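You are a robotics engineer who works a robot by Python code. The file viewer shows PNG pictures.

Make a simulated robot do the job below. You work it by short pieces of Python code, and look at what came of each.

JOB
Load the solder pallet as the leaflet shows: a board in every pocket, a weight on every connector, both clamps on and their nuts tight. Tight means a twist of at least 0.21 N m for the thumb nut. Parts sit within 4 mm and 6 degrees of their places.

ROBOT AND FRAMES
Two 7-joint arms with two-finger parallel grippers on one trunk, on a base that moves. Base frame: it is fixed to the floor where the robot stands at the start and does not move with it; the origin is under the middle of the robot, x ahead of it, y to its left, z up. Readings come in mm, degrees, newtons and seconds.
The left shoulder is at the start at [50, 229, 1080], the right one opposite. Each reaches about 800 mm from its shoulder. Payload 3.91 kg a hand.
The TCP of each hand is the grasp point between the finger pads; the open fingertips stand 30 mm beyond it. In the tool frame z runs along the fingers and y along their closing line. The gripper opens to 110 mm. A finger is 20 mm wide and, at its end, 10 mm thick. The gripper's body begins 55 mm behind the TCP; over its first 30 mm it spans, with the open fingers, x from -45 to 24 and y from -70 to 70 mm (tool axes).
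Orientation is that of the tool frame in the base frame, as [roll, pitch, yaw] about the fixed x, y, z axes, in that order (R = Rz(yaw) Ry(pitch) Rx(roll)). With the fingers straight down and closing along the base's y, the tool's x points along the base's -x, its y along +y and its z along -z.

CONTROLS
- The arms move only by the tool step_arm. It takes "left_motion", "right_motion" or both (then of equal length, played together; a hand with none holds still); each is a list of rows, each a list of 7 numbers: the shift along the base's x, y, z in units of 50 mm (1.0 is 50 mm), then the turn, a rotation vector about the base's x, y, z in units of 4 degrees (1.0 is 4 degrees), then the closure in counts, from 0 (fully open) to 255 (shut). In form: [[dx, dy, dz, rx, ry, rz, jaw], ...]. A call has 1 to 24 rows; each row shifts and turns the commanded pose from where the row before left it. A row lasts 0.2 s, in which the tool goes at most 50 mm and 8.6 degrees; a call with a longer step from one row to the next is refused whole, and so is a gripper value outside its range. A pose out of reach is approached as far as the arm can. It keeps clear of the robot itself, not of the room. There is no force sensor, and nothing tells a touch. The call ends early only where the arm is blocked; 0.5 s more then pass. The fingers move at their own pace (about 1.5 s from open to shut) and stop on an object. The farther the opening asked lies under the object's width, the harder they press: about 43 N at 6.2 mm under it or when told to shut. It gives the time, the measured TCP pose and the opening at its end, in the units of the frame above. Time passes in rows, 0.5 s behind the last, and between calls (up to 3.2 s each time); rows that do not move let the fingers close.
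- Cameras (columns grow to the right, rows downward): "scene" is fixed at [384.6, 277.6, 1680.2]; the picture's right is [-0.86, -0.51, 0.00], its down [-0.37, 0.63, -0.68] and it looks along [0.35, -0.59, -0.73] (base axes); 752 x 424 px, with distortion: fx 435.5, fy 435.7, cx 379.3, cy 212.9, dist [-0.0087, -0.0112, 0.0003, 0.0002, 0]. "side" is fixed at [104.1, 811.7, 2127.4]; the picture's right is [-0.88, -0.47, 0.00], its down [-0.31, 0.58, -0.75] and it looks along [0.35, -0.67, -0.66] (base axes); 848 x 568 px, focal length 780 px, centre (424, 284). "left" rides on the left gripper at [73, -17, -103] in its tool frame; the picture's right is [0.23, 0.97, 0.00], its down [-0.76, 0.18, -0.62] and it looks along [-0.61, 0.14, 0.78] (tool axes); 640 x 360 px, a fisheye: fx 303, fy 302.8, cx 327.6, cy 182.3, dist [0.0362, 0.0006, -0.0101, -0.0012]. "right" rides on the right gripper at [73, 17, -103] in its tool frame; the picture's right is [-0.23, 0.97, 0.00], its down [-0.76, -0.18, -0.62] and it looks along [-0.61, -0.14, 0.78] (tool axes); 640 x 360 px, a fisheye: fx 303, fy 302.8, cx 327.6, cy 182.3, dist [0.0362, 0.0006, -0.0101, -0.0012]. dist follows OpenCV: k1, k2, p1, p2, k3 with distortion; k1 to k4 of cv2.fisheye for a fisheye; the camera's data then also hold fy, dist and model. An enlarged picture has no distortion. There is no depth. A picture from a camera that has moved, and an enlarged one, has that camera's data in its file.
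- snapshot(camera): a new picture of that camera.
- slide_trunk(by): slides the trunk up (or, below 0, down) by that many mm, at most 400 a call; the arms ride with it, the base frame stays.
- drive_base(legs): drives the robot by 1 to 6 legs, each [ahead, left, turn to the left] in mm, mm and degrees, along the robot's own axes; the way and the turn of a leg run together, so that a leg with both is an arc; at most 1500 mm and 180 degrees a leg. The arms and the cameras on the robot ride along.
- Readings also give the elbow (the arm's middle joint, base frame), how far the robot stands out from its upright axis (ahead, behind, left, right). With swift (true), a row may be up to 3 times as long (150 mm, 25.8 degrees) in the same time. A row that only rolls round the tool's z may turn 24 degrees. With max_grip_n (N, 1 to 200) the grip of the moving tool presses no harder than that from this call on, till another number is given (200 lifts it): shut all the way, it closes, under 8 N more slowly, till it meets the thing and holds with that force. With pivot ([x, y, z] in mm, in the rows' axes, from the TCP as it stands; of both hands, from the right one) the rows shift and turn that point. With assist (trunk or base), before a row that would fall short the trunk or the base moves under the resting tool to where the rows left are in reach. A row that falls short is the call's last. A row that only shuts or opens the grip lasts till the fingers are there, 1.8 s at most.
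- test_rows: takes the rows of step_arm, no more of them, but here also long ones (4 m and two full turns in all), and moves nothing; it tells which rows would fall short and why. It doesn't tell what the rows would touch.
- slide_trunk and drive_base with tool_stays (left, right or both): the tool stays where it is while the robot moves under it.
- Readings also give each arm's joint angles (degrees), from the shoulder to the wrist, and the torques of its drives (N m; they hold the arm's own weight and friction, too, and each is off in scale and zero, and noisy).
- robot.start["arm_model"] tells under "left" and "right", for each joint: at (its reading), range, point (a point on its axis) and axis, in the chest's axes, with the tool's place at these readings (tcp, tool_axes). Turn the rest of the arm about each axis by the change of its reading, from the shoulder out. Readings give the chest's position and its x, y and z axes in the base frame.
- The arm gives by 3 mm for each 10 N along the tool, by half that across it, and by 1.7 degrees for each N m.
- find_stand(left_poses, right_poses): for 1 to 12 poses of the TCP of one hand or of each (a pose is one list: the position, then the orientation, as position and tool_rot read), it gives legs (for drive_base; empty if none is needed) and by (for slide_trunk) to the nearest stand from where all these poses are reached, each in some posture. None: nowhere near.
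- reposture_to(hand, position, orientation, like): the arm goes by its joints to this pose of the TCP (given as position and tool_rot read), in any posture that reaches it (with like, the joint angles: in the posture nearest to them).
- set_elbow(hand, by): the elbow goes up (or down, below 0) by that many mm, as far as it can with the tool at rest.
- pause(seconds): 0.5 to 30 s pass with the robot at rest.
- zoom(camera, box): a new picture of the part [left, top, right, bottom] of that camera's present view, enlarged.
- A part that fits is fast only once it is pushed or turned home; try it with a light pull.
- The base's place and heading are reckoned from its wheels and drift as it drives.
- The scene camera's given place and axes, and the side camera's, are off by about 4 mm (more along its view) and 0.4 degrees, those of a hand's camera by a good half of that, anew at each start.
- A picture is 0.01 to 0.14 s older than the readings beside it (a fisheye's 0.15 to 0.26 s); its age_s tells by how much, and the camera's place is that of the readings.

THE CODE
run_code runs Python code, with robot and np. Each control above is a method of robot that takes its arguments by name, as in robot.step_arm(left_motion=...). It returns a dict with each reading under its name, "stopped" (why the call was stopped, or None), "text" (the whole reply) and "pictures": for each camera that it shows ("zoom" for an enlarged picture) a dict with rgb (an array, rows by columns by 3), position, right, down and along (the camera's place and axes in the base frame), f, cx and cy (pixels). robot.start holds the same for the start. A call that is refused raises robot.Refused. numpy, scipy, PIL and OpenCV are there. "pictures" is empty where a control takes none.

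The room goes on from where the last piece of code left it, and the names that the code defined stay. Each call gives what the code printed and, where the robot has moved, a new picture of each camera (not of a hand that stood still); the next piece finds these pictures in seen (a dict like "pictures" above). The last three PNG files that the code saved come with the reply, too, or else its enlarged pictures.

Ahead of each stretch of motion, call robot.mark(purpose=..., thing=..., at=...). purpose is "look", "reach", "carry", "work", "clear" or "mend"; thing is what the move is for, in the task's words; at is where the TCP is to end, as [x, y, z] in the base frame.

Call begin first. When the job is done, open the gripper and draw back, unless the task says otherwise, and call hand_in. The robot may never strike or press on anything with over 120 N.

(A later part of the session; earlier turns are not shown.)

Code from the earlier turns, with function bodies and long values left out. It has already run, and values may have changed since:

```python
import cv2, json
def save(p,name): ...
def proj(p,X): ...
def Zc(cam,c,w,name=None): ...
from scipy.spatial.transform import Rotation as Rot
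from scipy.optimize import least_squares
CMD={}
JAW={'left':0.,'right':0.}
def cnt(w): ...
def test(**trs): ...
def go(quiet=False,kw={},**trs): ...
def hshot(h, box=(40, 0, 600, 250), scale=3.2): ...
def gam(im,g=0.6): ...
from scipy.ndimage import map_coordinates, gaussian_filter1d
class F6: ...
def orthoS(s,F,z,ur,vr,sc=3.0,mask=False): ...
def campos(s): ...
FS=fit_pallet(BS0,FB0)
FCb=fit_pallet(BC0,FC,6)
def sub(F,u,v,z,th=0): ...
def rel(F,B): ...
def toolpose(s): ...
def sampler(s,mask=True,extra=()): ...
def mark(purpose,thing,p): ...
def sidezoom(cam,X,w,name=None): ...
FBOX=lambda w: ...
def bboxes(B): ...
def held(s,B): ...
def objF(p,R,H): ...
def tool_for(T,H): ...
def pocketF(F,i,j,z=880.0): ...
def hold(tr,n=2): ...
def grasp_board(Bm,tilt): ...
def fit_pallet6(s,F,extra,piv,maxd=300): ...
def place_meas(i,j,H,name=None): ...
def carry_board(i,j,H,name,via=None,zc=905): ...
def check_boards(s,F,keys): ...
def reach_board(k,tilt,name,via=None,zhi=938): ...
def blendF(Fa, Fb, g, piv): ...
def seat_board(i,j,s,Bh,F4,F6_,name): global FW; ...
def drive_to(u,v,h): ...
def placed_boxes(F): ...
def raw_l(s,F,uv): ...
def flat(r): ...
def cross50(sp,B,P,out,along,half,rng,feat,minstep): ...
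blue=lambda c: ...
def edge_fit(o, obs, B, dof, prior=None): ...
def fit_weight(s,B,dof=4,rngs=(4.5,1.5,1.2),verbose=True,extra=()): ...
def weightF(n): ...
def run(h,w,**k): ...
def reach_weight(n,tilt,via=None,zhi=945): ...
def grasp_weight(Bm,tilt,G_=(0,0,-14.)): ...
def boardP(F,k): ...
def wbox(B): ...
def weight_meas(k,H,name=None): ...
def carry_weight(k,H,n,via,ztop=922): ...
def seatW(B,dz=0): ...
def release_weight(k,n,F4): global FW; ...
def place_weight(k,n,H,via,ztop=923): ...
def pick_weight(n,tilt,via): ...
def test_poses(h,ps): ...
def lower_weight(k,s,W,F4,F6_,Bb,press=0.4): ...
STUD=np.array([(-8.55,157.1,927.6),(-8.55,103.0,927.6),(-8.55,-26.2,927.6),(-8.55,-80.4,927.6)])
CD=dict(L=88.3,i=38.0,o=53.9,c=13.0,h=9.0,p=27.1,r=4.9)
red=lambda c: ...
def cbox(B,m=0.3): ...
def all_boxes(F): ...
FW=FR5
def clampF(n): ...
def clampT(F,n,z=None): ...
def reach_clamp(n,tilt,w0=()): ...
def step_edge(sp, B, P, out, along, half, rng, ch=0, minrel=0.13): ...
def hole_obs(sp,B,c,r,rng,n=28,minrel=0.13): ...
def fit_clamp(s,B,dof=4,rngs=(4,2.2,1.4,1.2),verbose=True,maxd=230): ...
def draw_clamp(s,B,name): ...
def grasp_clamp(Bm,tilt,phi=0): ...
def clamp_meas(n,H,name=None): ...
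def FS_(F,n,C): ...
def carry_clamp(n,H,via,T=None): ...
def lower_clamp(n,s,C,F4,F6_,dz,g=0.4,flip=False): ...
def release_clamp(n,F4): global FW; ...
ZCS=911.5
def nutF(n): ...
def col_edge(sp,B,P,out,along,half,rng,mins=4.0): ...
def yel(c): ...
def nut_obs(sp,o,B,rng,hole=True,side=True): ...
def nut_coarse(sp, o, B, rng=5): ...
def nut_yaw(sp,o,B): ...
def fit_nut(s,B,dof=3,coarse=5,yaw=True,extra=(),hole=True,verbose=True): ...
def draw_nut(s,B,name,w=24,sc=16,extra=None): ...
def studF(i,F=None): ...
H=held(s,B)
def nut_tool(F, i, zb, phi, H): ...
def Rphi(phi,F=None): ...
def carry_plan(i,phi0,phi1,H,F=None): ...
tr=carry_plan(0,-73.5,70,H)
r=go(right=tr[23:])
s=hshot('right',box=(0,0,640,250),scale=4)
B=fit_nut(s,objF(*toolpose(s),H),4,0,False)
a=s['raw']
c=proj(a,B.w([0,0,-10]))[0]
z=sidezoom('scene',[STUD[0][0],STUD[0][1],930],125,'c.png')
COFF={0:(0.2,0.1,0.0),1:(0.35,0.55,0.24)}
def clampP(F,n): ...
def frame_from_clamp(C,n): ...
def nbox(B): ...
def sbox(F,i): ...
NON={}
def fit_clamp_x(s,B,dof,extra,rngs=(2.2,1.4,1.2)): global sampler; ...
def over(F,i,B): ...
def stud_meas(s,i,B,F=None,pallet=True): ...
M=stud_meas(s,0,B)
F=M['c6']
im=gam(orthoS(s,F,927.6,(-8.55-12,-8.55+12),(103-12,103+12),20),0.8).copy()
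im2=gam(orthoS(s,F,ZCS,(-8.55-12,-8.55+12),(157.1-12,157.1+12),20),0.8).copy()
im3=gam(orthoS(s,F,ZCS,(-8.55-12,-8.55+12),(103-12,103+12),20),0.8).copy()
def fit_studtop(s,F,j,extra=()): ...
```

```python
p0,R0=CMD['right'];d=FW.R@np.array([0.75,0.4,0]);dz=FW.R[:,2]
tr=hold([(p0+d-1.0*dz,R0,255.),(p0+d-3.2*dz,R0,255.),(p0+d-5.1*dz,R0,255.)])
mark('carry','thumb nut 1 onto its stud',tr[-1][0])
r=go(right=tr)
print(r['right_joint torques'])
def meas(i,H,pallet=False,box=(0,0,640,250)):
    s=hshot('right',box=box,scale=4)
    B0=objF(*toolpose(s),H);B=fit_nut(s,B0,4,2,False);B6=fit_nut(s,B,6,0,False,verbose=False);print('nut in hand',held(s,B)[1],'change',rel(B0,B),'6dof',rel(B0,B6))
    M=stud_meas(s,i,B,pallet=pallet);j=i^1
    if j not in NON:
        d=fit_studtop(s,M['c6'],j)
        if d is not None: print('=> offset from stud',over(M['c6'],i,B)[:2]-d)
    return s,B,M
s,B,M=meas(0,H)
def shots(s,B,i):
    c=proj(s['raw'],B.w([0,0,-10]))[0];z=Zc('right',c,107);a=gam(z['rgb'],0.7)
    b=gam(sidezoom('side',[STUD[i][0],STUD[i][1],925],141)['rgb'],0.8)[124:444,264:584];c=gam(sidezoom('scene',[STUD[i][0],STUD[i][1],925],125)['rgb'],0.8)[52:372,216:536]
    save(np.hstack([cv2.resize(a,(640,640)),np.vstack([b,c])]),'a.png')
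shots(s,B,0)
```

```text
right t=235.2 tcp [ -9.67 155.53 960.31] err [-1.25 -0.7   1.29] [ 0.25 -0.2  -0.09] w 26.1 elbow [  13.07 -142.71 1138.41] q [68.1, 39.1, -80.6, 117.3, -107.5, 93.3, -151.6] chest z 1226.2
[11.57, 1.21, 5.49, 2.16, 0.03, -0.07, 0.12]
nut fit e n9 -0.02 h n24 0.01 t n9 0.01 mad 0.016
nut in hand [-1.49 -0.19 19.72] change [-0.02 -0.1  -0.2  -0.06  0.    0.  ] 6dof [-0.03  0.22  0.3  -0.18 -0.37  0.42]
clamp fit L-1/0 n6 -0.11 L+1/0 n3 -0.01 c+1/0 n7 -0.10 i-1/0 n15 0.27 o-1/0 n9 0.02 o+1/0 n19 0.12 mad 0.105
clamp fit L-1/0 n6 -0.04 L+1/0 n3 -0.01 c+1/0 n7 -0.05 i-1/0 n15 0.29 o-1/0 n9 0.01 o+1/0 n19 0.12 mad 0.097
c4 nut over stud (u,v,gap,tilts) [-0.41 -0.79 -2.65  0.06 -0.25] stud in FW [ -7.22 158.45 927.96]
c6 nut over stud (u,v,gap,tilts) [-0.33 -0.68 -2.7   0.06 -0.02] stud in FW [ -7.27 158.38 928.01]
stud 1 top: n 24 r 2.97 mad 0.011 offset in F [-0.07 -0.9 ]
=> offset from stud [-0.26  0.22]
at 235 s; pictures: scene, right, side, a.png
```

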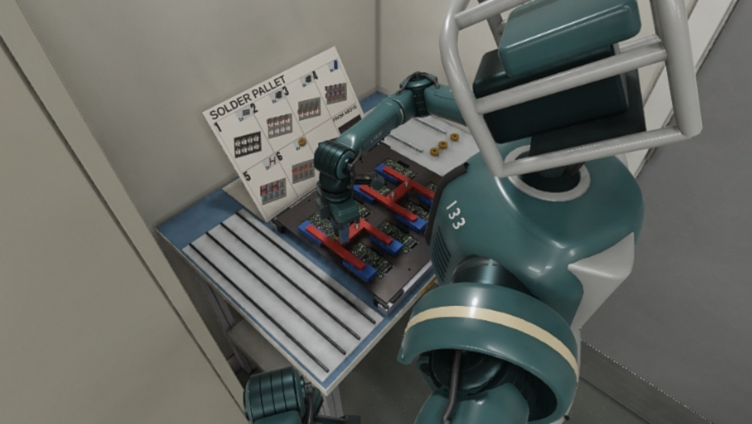

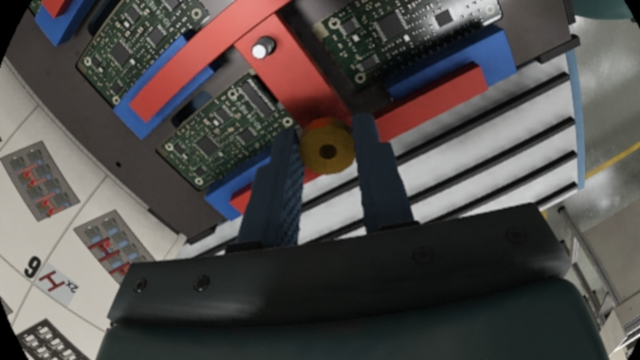

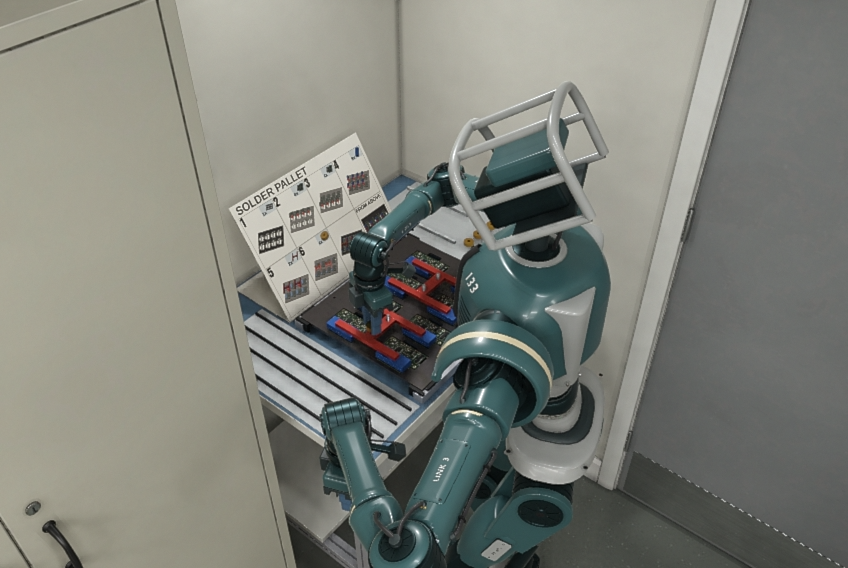

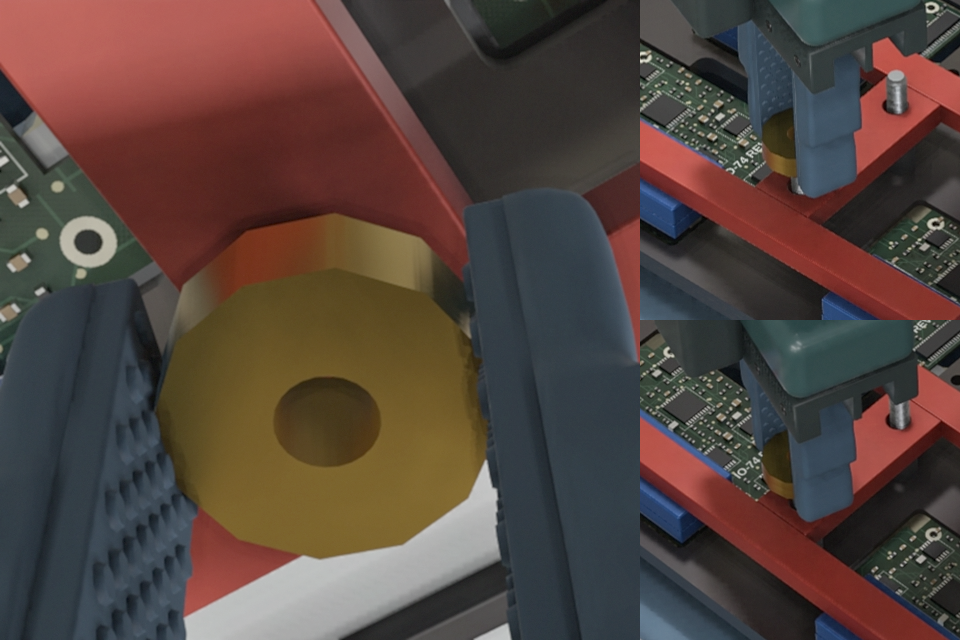

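```python
p0,R0=CMD['right'];d=FW.R@np.array([0.2,-0.15,0])
tr=hold([(p0+d-1.8*dz,R0,255.),(p0+d-3.6*dz,R0,255.)])
mark('carry','thumb nut 1 onto its stud',tr[-1][0])
r=go(right=tr)
print(r['right_joint torques'])
s,B,M=meas(0,H);shots(s,B,0)
```

```text
right t=236.1 tcp [ -8.93 156.48 955.51] err [-0.71  0.4   0.09] [ 0.25 -0.2  -0.09] w 26.1 elbow [  12.64 -143.71 1133.61] q [67.7, 39.1, -80.8, 117.1, -108.0, 93.0, -151.8] chest z 1226.2
[11.79, 1.12, 5.6, 1.84, -0.01, -0.08, 0.1]
nut fit e n9 -0.03 h n24 0.01 t n9 0.01 mad 0.014
nut in hand [-1.46 -0.18 19.65] change [-0.02 -0.06 -0.14  0.08  0.    0.  ] 6dof [-0.02  0.13  0.15 -0.06 -0.29  0.23]
clamp fit L-1/0 n6 -0.10 L+1/0 n3 0.04 c+1/0 n7 -0.19 i-1/0 n16 0.27 o-1/0 n10 0.01 o+1/0 n20 0.12 mad 0.131
clamp fit L-1/0 n6 -0.07 L+1/0 n3 -0.01 c+1/0 n7 -0.05 i-1/0 n16 0.26 o-1/0 n10 0.01 o+1/0 n19 0.14 mad 0.099
c4 nut over stud (u,v,gap,tilts) [-0.71 -0.93 -5.85 -0.09 -0.31] stud in FW [ -6.68 158.39 927.62]
c6 nut over stud (u,v,gap,tilts) [-0.52 -0.93 -5.84  0.07 -0.05] stud in FW [ -6.84 158.41 927.62]
stud 1 top: n 24 r 2.98 mad 0.012 offset in F [-0.08 -0.93]
=> offset from stud [-0.43 -0.  ]
at 236 s; pictures: scene, right, side, a.png
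```

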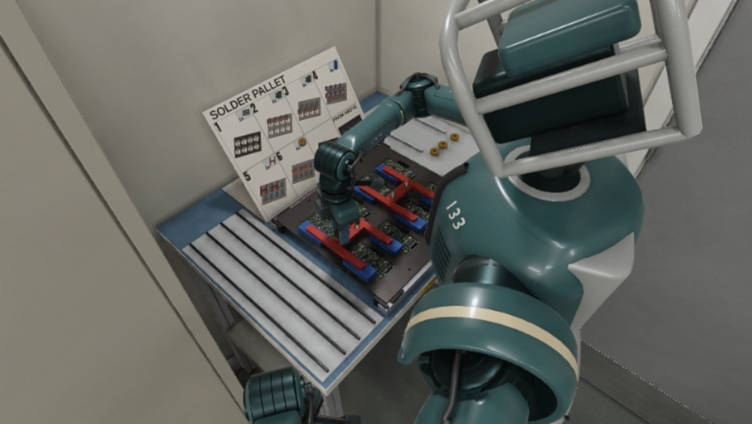

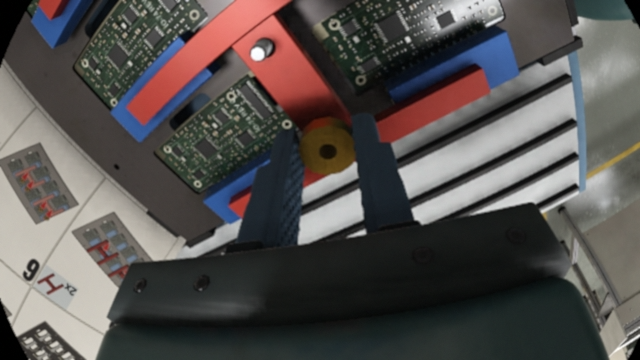

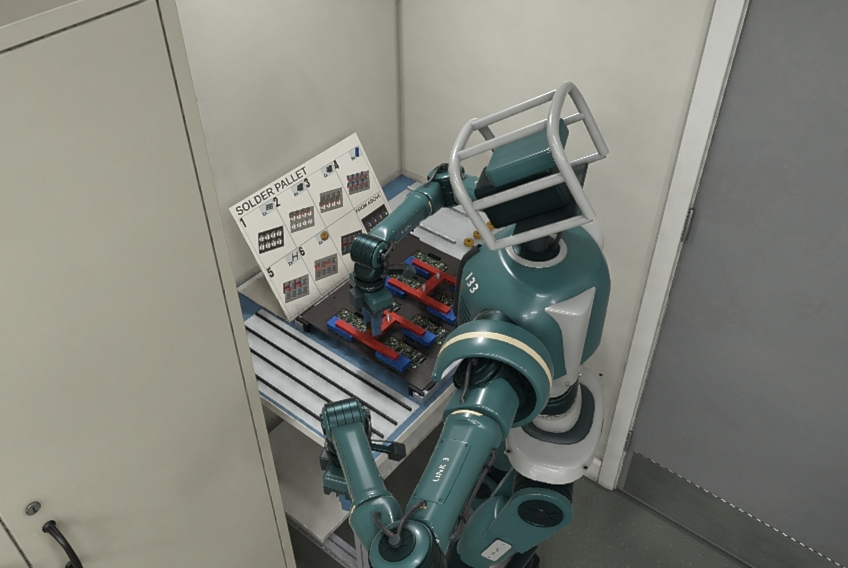

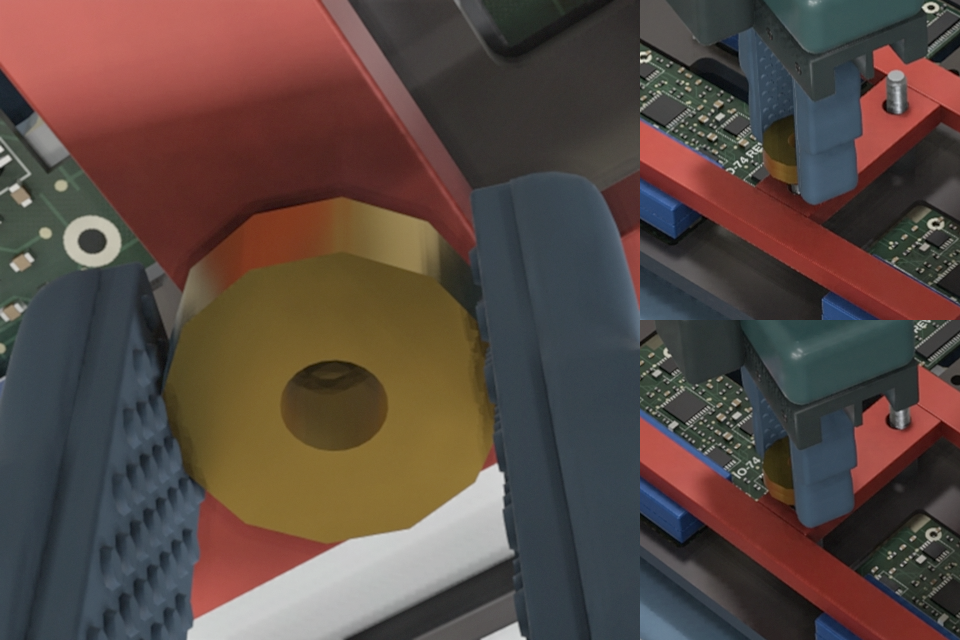

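```python
p0,R0=CMD['right'];d=FW.R@np.array([0.3,0.0,0])
tr=hold([(p0+d-2.0*dz,R0,255.),(p0+d-4.0*dz,R0,255.)])
mark('carry','thumb nut 1 onto its stud',tr[-1][0])
r=go(right=tr)
print(r['right_joint torques'])
s,B,M=meas(0,H);shots(s,B,0)
```

```text
right t=237.0 tcp [ -7.54 156.12 952.51] err [0.38 0.04 1.09] [ 0.21 -0.29 -0.29] w 25.6 elbow [  13.58 -143.84 1136.81] q [67.3, 39.2, -81.1, 116.9, -108.4, 92.6, -151.9] chest z 1226.2
[11.76, 1.51, 5.48, 2.11, -0.02, -0.18, 0.05]
nut fit e n4 -0.01 h n11 -0.05 t n2 0.08 mad 0.089
nut in hand [-6.   -1.21 23.53] change [  0.2   -4.72  -4.   -11.27   0.     0.  ] 6dof [ 0.45 -7.48 -8.49 -4.16  7.94  1.65]
clamp fit L-1/0 n6 -0.10 L+1/0 n3 0.01 c+1/0 n6 -0.09 i-1/0 n15 0.27 o-1/0 n11 -0.00 o+1/0 n18 0.13 mad 0.118
clamp fit L-1/0 n6 -0.05 L+1/0 n3 -0.01 c+1/0 n6 -0.04 i-1/0 n15 0.28 o-1/0 n11 0.00 o+1/0 n18 0.13 mad 0.089
c4 nut over stud (u,v,gap,tilts) [  2.33   2.48 -14.01   0.05  -0.16] stud in FW [ -6.94 158.9  927.93]
c6 nut over stud (u,v,gap,tilts) [  2.38   2.52 -14.05   0.04   0.03] stud in FW [ -7.   158.86 927.96]
stud 1 top: n 24 r 2.96 mad 0.008 offset in F [-0.1  -0.91]
=> offset from stud [2.48 3.42]
at 237 s; pictures: scene, right, side, a.png
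```

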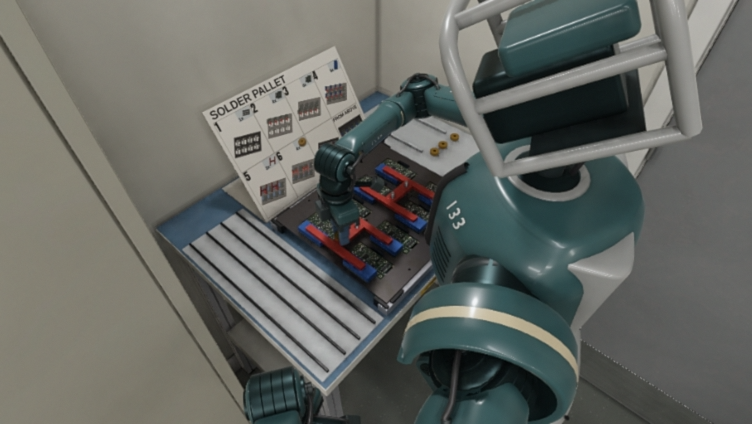

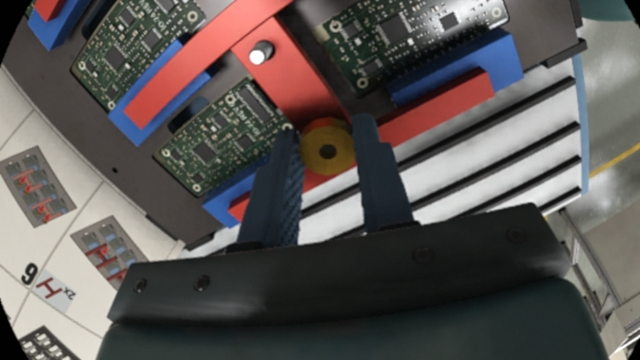

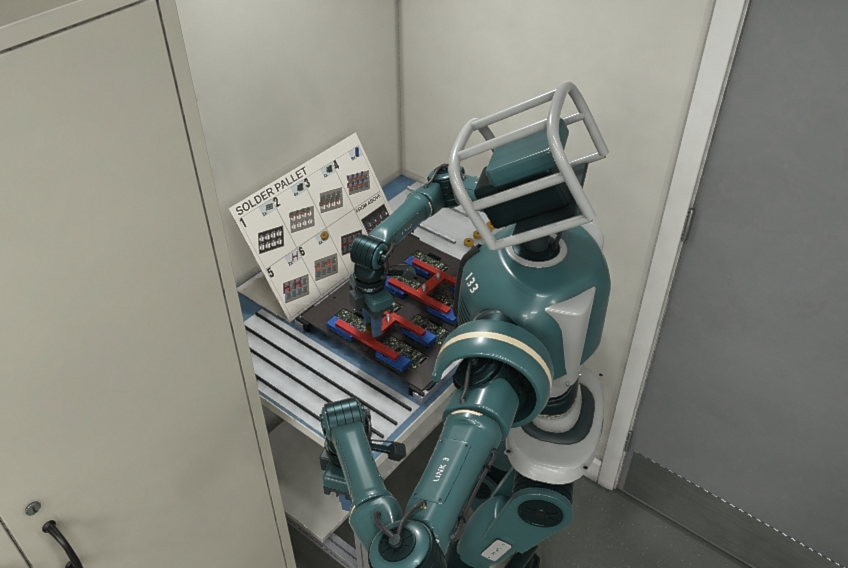

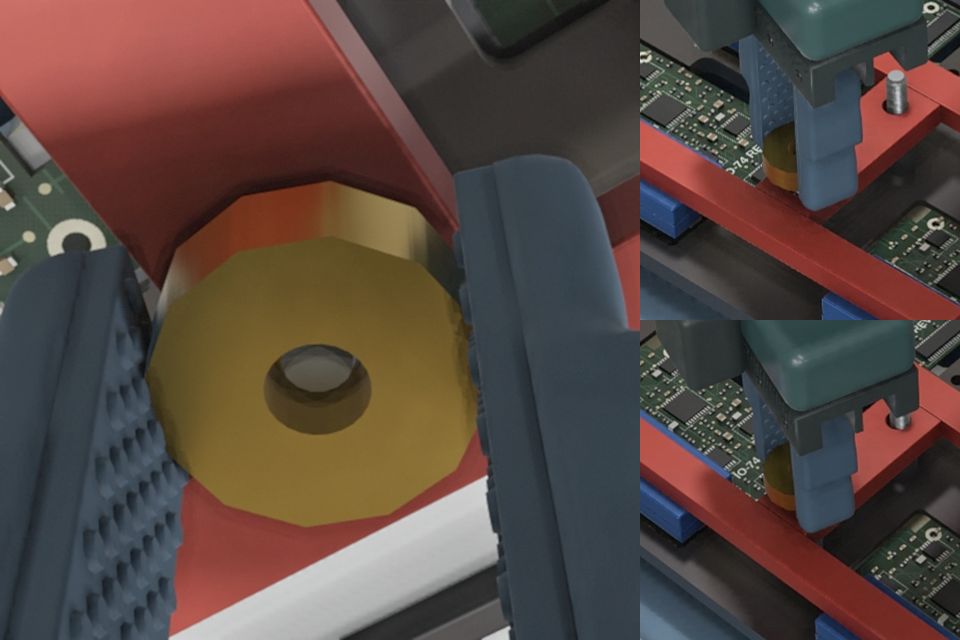

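```python
def yel(c): return np.clip(np.minimum(c[...,1],c[...,0])-c[...,2],0,None)/(c.sum(-1)+15)*1.3
def meas(i,H,pallet=False,box=(0,0,640,250),coarse=0):
    s=hshot('right',box=box,scale=4)
    B0=objF(*toolpose(s),H);B=fit_nut(s,B0,4,coarse,False);B6=fit_nut(s,B,6,0,False,verbose=False);print('nut in hand',held(s,B)[1],'change',rel(B0,B),'6dof',rel(B0,B6))
    M=stud_meas(s,i,B,pallet=pallet);j=i^1
    if j not in NON:
        d=fit_studtop(s,M['c6'],j)
        if d is not None: print('=> offset from stud',over(M['c6'],i,B)[:2]-d)
    return s,B,M
s,B,M=meas(0,H)
im=draw_nut(s,B,None,16,24)
ims=[im]
for z in (-4,-4.5):
    i2=gam(orthoS(s,B,z,(-8,8),(-8,8),24),0.6).copy();cv2.circle(i2,(192,192),72,(255,0,0),1,16);cv2.circle(i2,(192,192),96,(0,255,0),1,16);ims.append(i2)
save(np.hstack([im,np.vstack(ims[1:])]),'a.png')
```

```text
nut fit e n9 0.00 h n24 0.00 t n9 -0.00 mad 0.007
nut in hand [-1.63 -0.2  19.81] change [ 0.01 -0.23 -0.29 -1.69  0.    0.  ] 6dof [ 0.01 -0.23 -0.28 -1.62  0.09  0.03]
clamp fit L-1/0 n6 -0.10 L+1/0 n3 0.01 c+1/0 n6 -0.09 i-1/0 n15 0.26 o-1/0 n12 -0.00 o+1/0 n18 0.13 mad 0.122
clamp fit L-1/0 n6 -0.05 L+1/0 n3 -0.01 c+1/0 n6 -0.04 i-1/0 n15 0.28 o-1/0 n12 -0.00 o+1/0 n18 0.13 mad 0.086
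c4 nut over stud (u,v,gap,tilts) [ -0.13  -1.3  -10.31   0.02  -0.16] stud in FW [ -6.94 158.91 927.93]
c6 nut over stud (u,v,gap,tilts) [ -0.07  -1.25 -10.34   0.05   0.01] stud in FW [ -7.   158.87 927.96]
stud 1 top: n 24 r 2.96 mad 0.008 offset in F [-0.1  -0.91]
=> offset from stud [ 0.03 -0.34]
at 237 s; pictures: a.png
```

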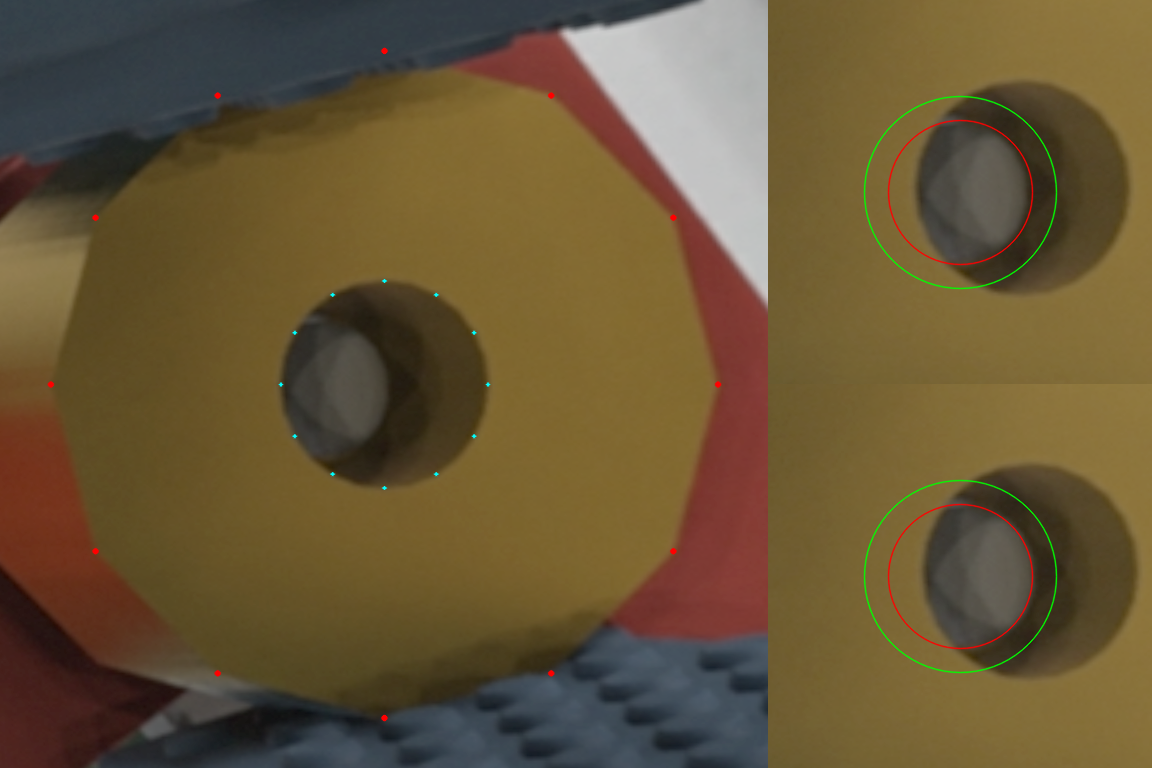

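```python
H=held(s,B)
def helix(dphi,ddz,step,piv,jaw=255.,start=None,shift=(0,0),ease=True):
    # turn about the vertical through the tool point piv (x,y), sink by ddz
    p0,R0=start or CMD['right'];ax=-R0[:,2];c=p0+R0@np.r_[piv[:2],0]
    n=int(np.ceil(abs(dphi)/step+(1 if ease else 0)-1e-9));w=np.ones(n)
    if ease and n>2: w[0]=w[-1]=0.5
    t=np.cumsum(w)/w.sum();out=[]
    for x in t:
        Q=Rot.from_rotvec(ax*np.radians(dphi*x)).as_matrix();out.append((c+Q@(p0-c)-ax*ddz*x+FW.R@np.r_[shift,0]*x,Q@R0,jaw))
    return out
tr=hold(helix(-120,1.0,8.5,H[1]));print(len(tr),test(right=tr))
mark('work','screw thumb nut 1 down',tr[-1][0])
r=go(right=tr);print(r['right_joint torques'])
s,B,M=meas(0,H);shots(s,B,0)
```

```text
18 every row is in reach
right t=240.7 tcp [ -9.04 159.91 951.51] err [-0.98  0.99  1.09] [ 0.06 -0.08 -0.29] w 25.2 elbow [  -5.18 -137.39 1092.31] q [56.1, 36.1, -68.4, 116.2, -114.4, 101.4, -35.4] chest z 1227.6
[11.37, 2.45, 5.48, 2.18, -0.43, 0.47, 0.15]
nut fit e n9 -0.01 h n24 -0.00 t n10 0.01 mad 0.014
nut in hand [-1.97 -0.11 19.56] change [ 0.19 -0.29  0.25 -3.24  0.    0.  ] 6dof [ 0.2  -0.4   0.09 -2.95  0.18 -0.17]
clamp fit L-1/0 n6 -0.07 L+1/0 n3 -0.02 c+1/0 n4 -0.07 i+1/0 n17 -0.02 o+1/0 n7 0.04 mad 0.028
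clamp fit L-1/0 n6 -0.01 L+1/0 n3 0.02 c+1/0 n4 -0.02 i+1/0 n17 -0.00 o+1/0 n8 -0.01 mad 0.021
c4 nut over stud (u,v,gap,tilts) [ -0.05  -0.3  -10.36   0.14   0.12] stud in FW [ -6.82 157.63 927.22]
c6 nut over stud (u,v,gap,tilts) [  0.16  -0.32 -10.2    0.01   0.44] stud in FW [ -7.01 157.64 927.06]
at 241 s; pictures: scene, right, side, a.png
```

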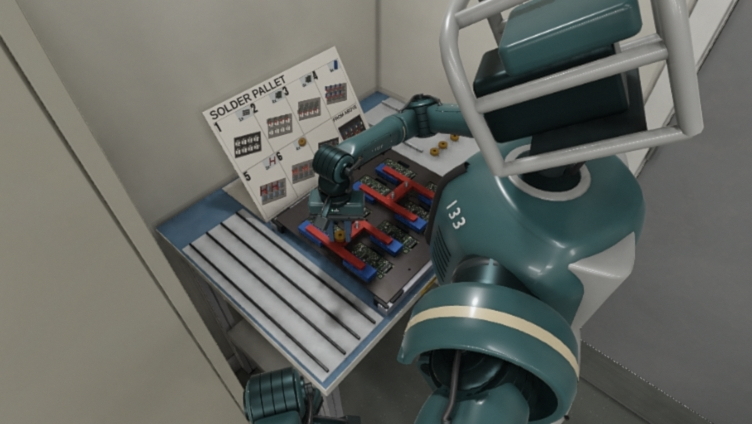

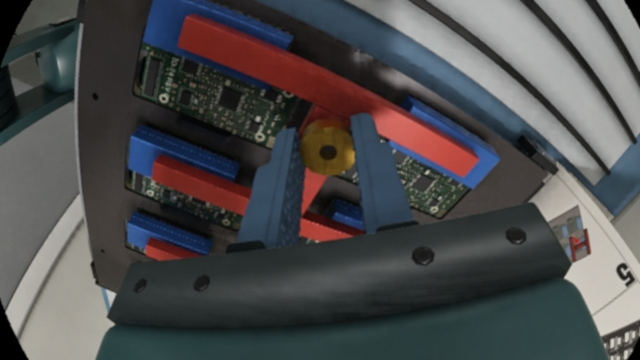

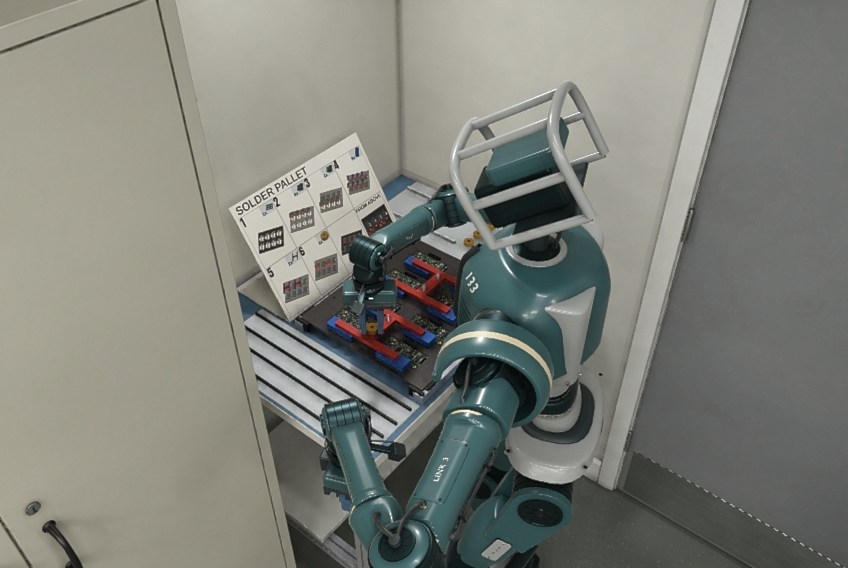

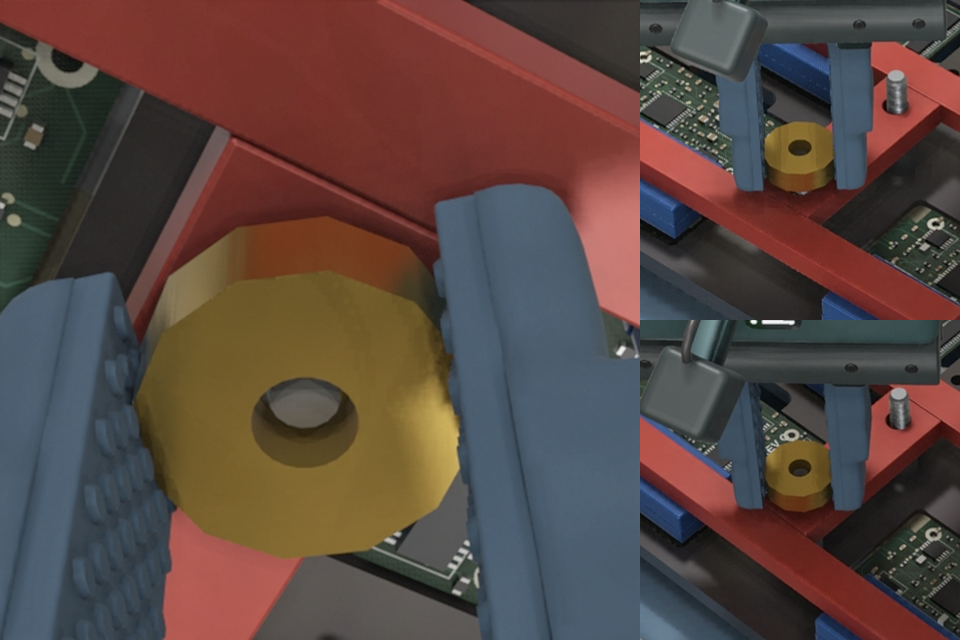

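```python
def tip_depth(s,B,z0=-4.0,name=None):
    # height of the stud's flat top relative to the nut's top, taking the stud as centred
    sp=sampler(s,True);o=campos(s);ol=B.l(o);a0=np.arctan2(-ol[1],-ol[0]);k=np.hypot(ol[0],ol[1])/ol[2]
    grey=lambda c:c[...,2]/(c.sum(-1)+10)
    best=[]
    for z in np.arange(-7,3.5,0.05):
        aa=a0+np.radians(np.linspace(-50,50,21));N=np.c_[np.cos(aa),np.sin(aa),0*aa]
        X=np.stack([N*2.8,N*3.15])+[0,0,z];c,ok=sp(B.w(X));best.append((z,np.median(c[0].sum(-1)-c[1].sum(-1)) if ok.all() else 0,np.median(grey(c[0]))))
    b=np.array(best);sc=gaussian_filter1d(b[:,1]*(b[:,2]>0.24),2);i=int(np.argmax(sc));z=b[i,0];Bz=sub(B,0,0,z)
    obs=[]
    for a in a0+np.radians(np.linspace(-75,75,21)):
        N=np.array([np.cos(a),np.sin(a),0]);e=col_edge(sp,Bz,N*2.97,N,[-N[1],N[0],0],0.2,0.35,4)
        if e is not None: obs.append((a-a0,e))
    A=np.array(obs);Mx=np.c_[np.cos(A[:,0]),np.sin(A[:,0])];so=least_squares(lambda x:Mx@x-A[:,1],np.zeros(2),loss='soft_l1',f_scale=0.03)
    z+=so.x[0]/k
    print('stud tip rel. nut top %.2f'%z,'sideways %.2f'%so.x[1],'n',len(A),'mad %.3f'%np.median(abs(so.fun)))
    if name:
        i2=gam(orthoS(s,B,z,(-8,8),(-8,8),30),0.6).copy();cv2.circle(i2,(240,240),89,(255,0,0),1,16);save(i2,name)
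    return z
zt=tip_depth(s,B,name='a.png')
SN=[(s,B)]
for cam,F_ in (('side',FS),('scene',FCb)):
    z=sidezoom(cam,[STUD[0][0],STUD[0][1],928],141 if cam=='side' else 125)
    b0=sub(F_,*STUD[0][:2],931.3,rel(FW,B)[3]);im=gam(orthoS(z,b0,0,(-20,20),(-20,20),12),0.7).copy()
    for k in range(12):
        a=np.radians(30*k)
        for r_,col in ((13.9,(255,0,0)),(4.3,(0,255,255))): cv2.circle(im,(int((20-r_*np.sin(a))*12),int((20-r_*np.cos(a))*12)),2,col,-1)
    save(im,cam+'.png')
```

```text
stud tip rel. nut top -3.94 sideways -0.02 n 21 mad 0.014
at 241 s; pictures: a.png, side.png, scene.png
```

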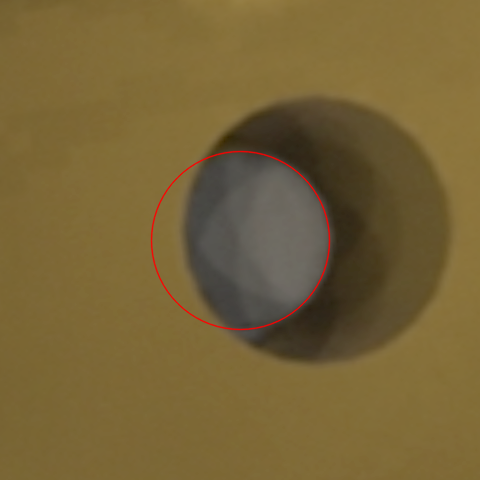

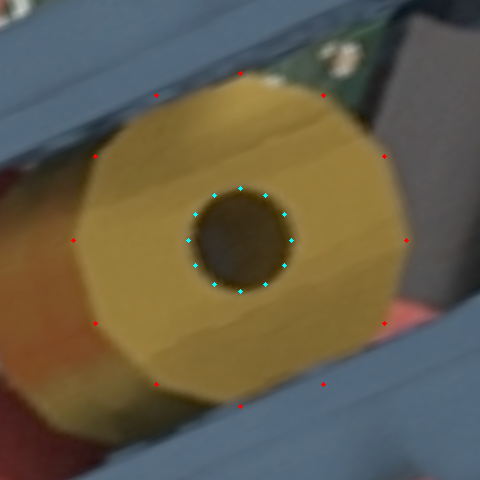

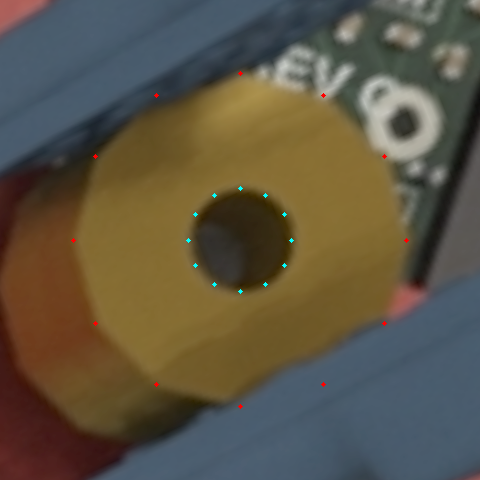

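```python
TZ="right joints allow a turn about the tool's z of"
print(r[TZ]);H=held(s,B)
tr=hold(helix(-200,0.8,17,H[1]));print(len(tr),test(right=tr))
mark('work','screw thumb nut 1 down',tr[-1][0])
r=go(right=tr,kw={'swift':True});print(r['right_joint torques'],r[TZ])
s,B,M=meas(0,H);SN.append((s,B));zt=tip_depth(s,B);shots(s,B,0)
```

```text
[210.0, -140.0]
15 every row is in reach
right t=243.8 tcp [ -7.23 156.08 952.61] err [-0.91  0.62  2.99] [0.32 0.01 0.01] w 25.2 elbow [ -13.55 -142.78 1076.31] q [52.8, 36.0, -64.8, 116.2, -116.2, 103.1, 162.5] chest z 1228.4
[10.7, 2.73, 4.47, 2.1, -0.59, 0.46, 0.22] [10.0, -340.0]
nut fit e n9 0.00 h n24 -0.01 t n10 -0.01 mad 0.012
nut in hand [-1.99 -0.11 19.59] change [ 0.01 -0.02 -0.04  0.07  0.    0.  ] 6dof [ 0.02 -0.09 -0.16  0.01 -0.14 -0.15]
clamp fit L-1/0 n6 -0.15 L+1/0 n6 -0.12 c-1/0 n6 -0.05 c+1/0 n7 -0.17 hole+1/0 n3 -0.11 i-1/0 n20 0.10 o-1/0 n10 0.06 o+1/0 n23 0.20 mad 0.146
clamp fit L-1/0 n6 -0.10 L+1/0 n6 -0.14 c-1/0 n6 -0.07 c+1/0 n7 -0.15 hole+1/0 n3 -0.14 i-1/0 n20 0.13 o-1/0 n10 0.02 o+1/0 n23 0.20 mad 0.148
c4 nut over stud (u,v,gap,tilts) [  0.19  -1.52 -11.23   0.18  -0.06] stud in FW [ -7.09 158.95 927.26]
c6 nut over stud (u,v,gap,tilts) [  0.21  -1.49 -11.23   0.24  -0.02] stud in FW [ -7.11 158.93 927.26]
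stud 1 top: n 24 r 2.95 mad 0.011 offset in F [ 0.22 -1.04]
=> offset from stud [-0.01 -0.46]
stud tip rel. nut top -3.17 sideways -0.04 n 21 mad 0.016
at 244 s; pictures: scene, right, side, a.png
```

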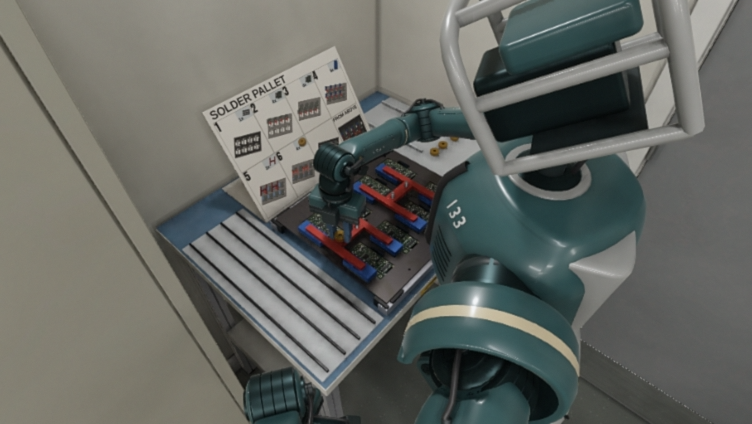

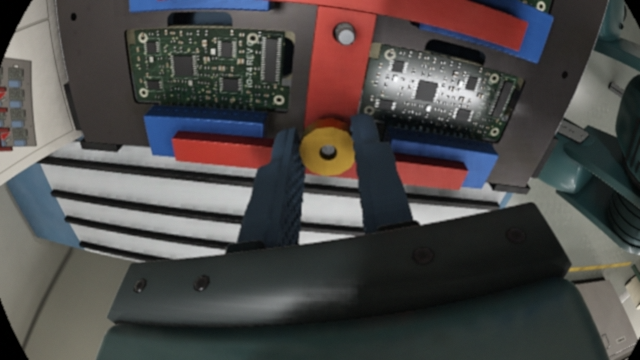

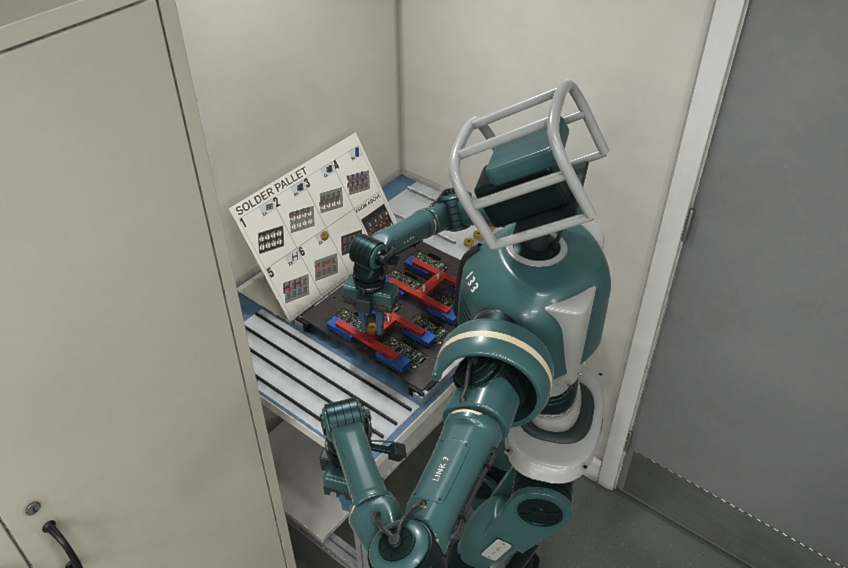

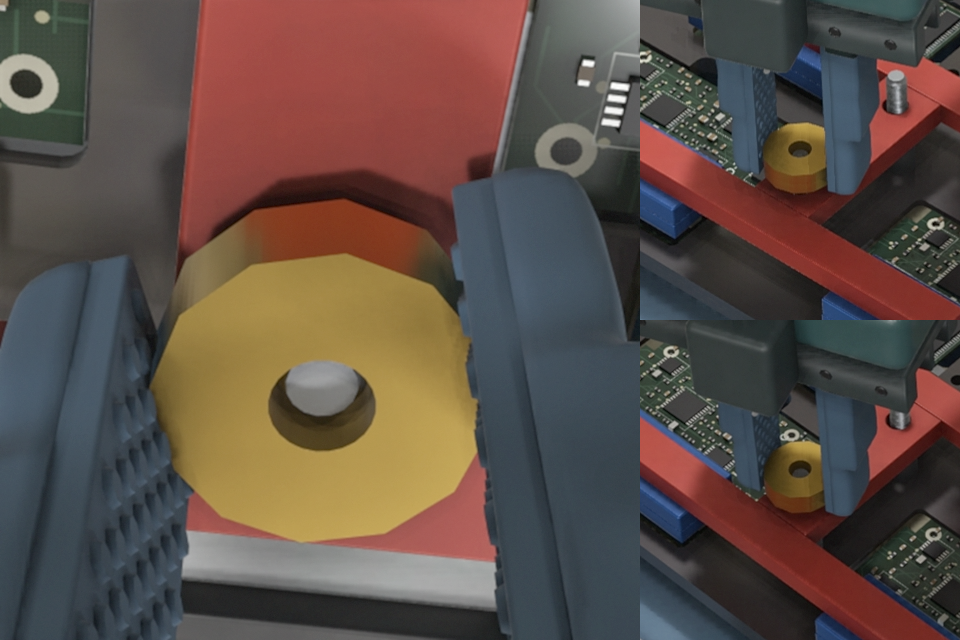

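```python
H=held(s,B)
p0,R0=CMD['right'];print('pivot in FW',FW.l(p0+R0@H[1]))
def rollrows(p,R,dphi,jaw,first=8.0,last=8.0,shift=None,step=23.9):
    # first row: small turn with the shift; then pure rolls
    ax=-R[:,2];sg=np.sign(dphi);rest=abs(dphi)-first-last;n=int(np.ceil(rest/step))
    ang=np.cumsum([first]+[rest/n]*n+([last] if last else []));q=p if shift is None else p+shift
    return [(q,Rot.from_rotvec(ax*np.radians(sg*a)).as_matrix()@R,jaw) for a in ang]
AX=FW.w([-7.0,157.7,FW.l(p0)[2]])
tr=[(p0,R0,cnt(35))]+rollrows(p0,R0,330,cnt(35),shift=AX-p0)
tr=hold(tr,1);print(len(tr),test(right=tr))
```

```text
pivot in FW [ -6.89 157.36 930.03]
18 every row is in reach
at 244 s; pictures: scene, side
```

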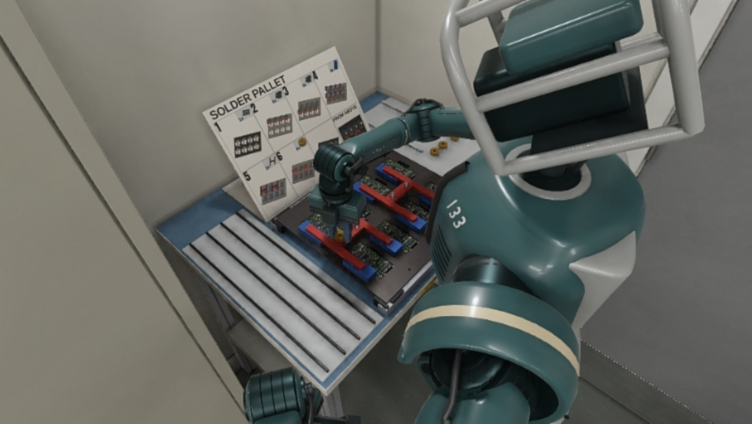

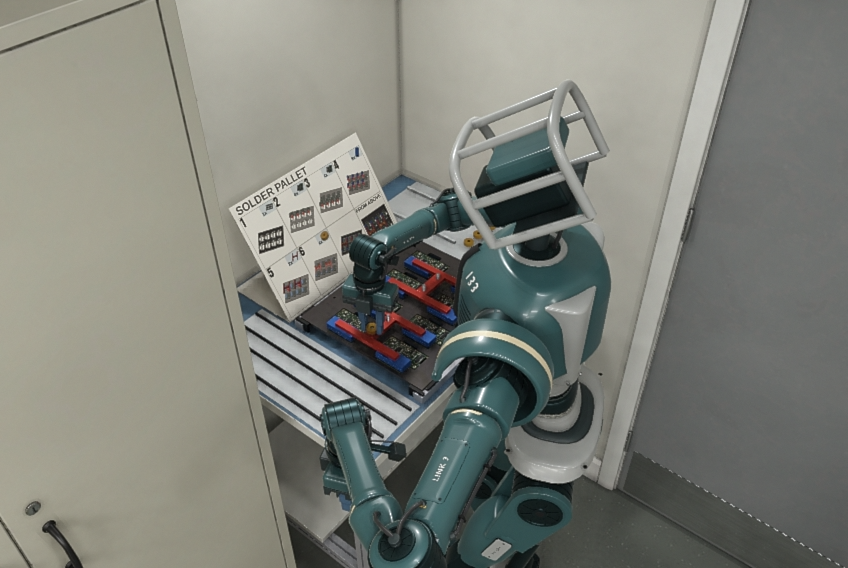

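```python
mark('work','screw thumb nut 1 down (fresh grip)',tr[-1][0])
Bprev=B
r=go(right=tr);print(r['right_joint torques'],r[TZ])
def nut_open(Bprev,yaw=False):
    s=hshot('right',box=(230,40,430,230),scale=5)
    p,R=toolpose(s);l=FW.l(p);e=rel(FW,Bprev)
    B=fit_nut(s,sub(FW,l[0],l[1],e[2],e[3]),4,2.5,yaw);Hh=held(s,B)
    y=(np.degrees(np.arctan2(Hh[0][1,0],Hh[0][0,0]))+15)%30-15
    print('nut in FW',rel(FW,B),'in hand',Hh[1],'yaw in hand mod 30: %.1f'%((np.degrees(np.arctan2(Hh[0][1,0],Hh[0][0,0])))%30))
    return s,B,Hh
print('gripped yaw mod 30',np.degrees(np.arctan2(H[0][1,0],H[0][0,0]))%30, rel(FW,Bprev))
s,B,H=nut_open(Bprev);zt=tip_depth(s,B);shots(s,B,0)
```

```text
right t=247.9 tcp [ -8.2  156.41 949.51] err [-1.2  -1.29 -0.11] [0.03 0.2  0.11] w 35.3 elbow [  25.67 -142.15 1178.81] q [78.8, 39.4, -94.8, 116.2, -103.0, 83.0, -160.2] chest z 1227.3
[12.31, 0.16, 5.65, 1.47, 0.01, -0.05, 0.08] [340.0, -10.0]
gripped yaw mod 30 20.445199687753757 [ -6.92 157.43 930.03 179.62   0.18  -0.06]
nut fit e n18 -0.00 h n24 0.00 t n14 -0.02 mad 0.010
nut in FW [  -7.17  158.4   931.44 -177.45    0.      0.  ] in hand [-0.62  0.26 18.18] yaw in hand mod 30: 17.6
stud tip rel. nut top -3.23 sideways -0.00 n 21 mad 0.010
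at 248 s; pictures: scene, right, side, a.png
```

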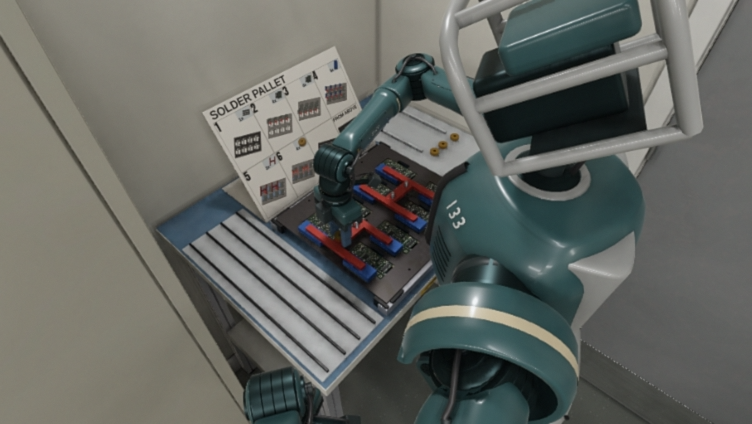

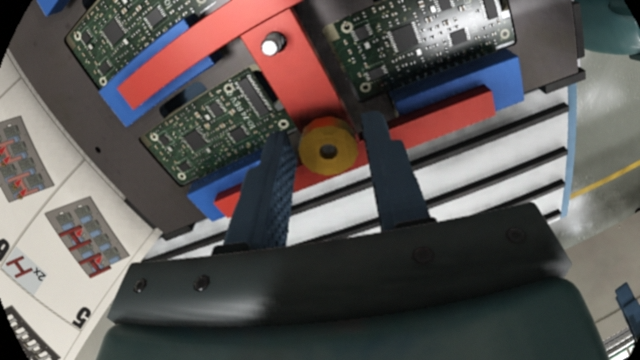

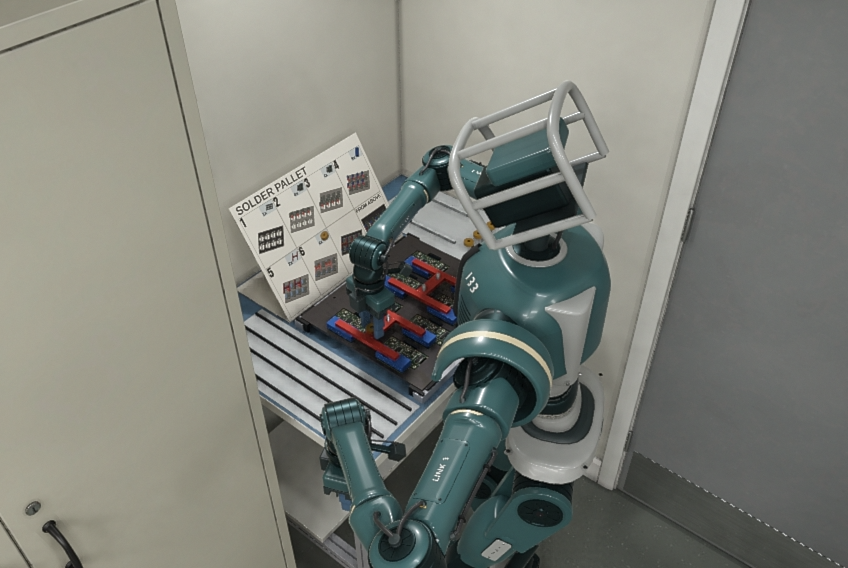

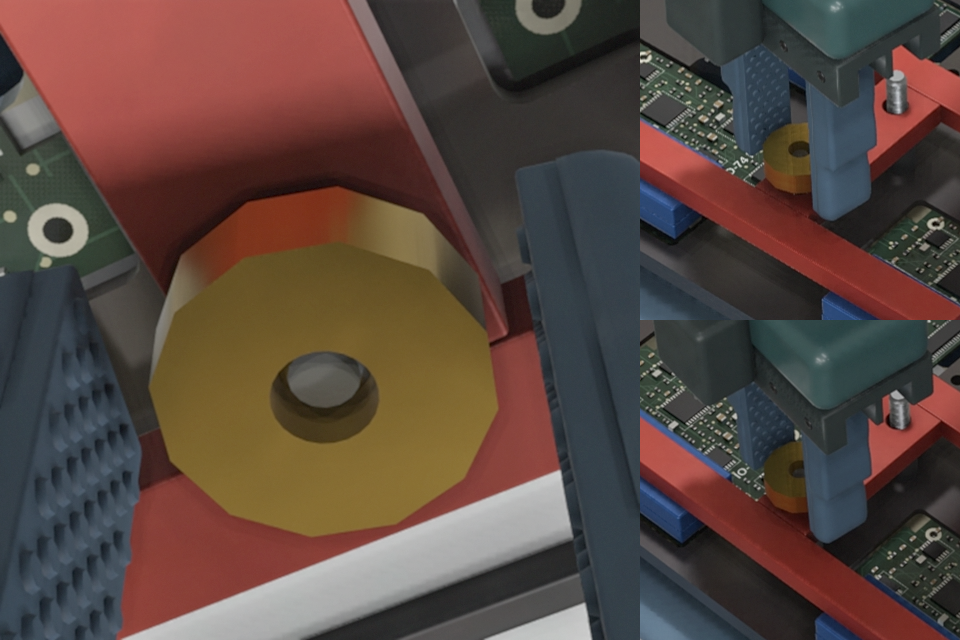

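```python
def stroke(dphi,sink=0.6,grip=25,pre=None,quiet=False,last=8.0):
    p0,R0=CMD['right'];tr=[]
    if pre is not None: p0=p0+FW.R@np.array(pre,float);tr.append((p0,R0,JAW['right']))
    tr+=[(p0,R0,255.)]+rollrows(p0,R0,-dphi,255.,shift=-sink*dz,last=last)
    t=test(right=tr)
    if 'every row' not in t: raise RuntimeError(t)
    r=go(right=tr,kw={'max_grip_n':grip},quiet=quiet);print('torques',r['right_joint torques'],r[TZ]);return r
def windback(dphi=330,shift=(0,0,0),quiet=False):
    p0,R0=CMD['right'];tr=hold([(p0,R0,cnt(35))]+rollrows(p0,R0,dphi,cnt(35),shift=FW.R@np.array(shift,float)),1)
    t=test(right=tr)
    if 'every row' not in t: raise RuntimeError(t)
    r=go(right=tr,quiet=quiet);print('torques',r['right_joint torques'],r[TZ]);return r
def nut_held(H):
    s=hshot('right',box=(230,40,430,230),scale=5);B0=objF(*toolpose(s),H);B=fit_nut(s,B0,4,0,True);Hh=held(s,B)
    print('nut in FW',rel(FW,B),'in hand',Hh[1],'yaw in hand mod 30: %.1f'%((np.degrees(np.arctan2(Hh[0][1,0],Hh[0][0,0])))%30))
    return s,B,Hh
mark('work','screw thumb nut 1 down',CMD['right'][0]-0.6*dz)
r=stroke(330)
s,B,H=nut_held((H[0],H[1]*[1,0,1]));zt=tip_depth(s,B);shots(s,B,0)
```

```text
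right t=252.1 tcp [ -7.32 157.69 950.01] err [-0.32 -0.01  0.99] [0.09 0.03 0.11] w 26.6 elbow [ -13.83 -135.1  1076.51] q [52.1, 35.3, -64.5, 116.0, -117.1, 103.7, 162.5] chest z 1229.4
torques [11.9, -0.29, 6.1, 3.42, 0.05, -0.48, 0.14] [10.0, -340.0]
nut fit e n9 -0.01 h n24 -0.01 t n11 0.02 mad 0.016
nut in FW [  -7.06  158.25  930.76 -149.49   -0.08    0.1 ] in hand [-0.51 -0.13 18.25] yaw in hand mod 30: 19.5
stud tip rel. nut top -2.12 sideways -0.00 n 21 mad 0.008
at 252 s; pictures: scene, right, side, a.png
```

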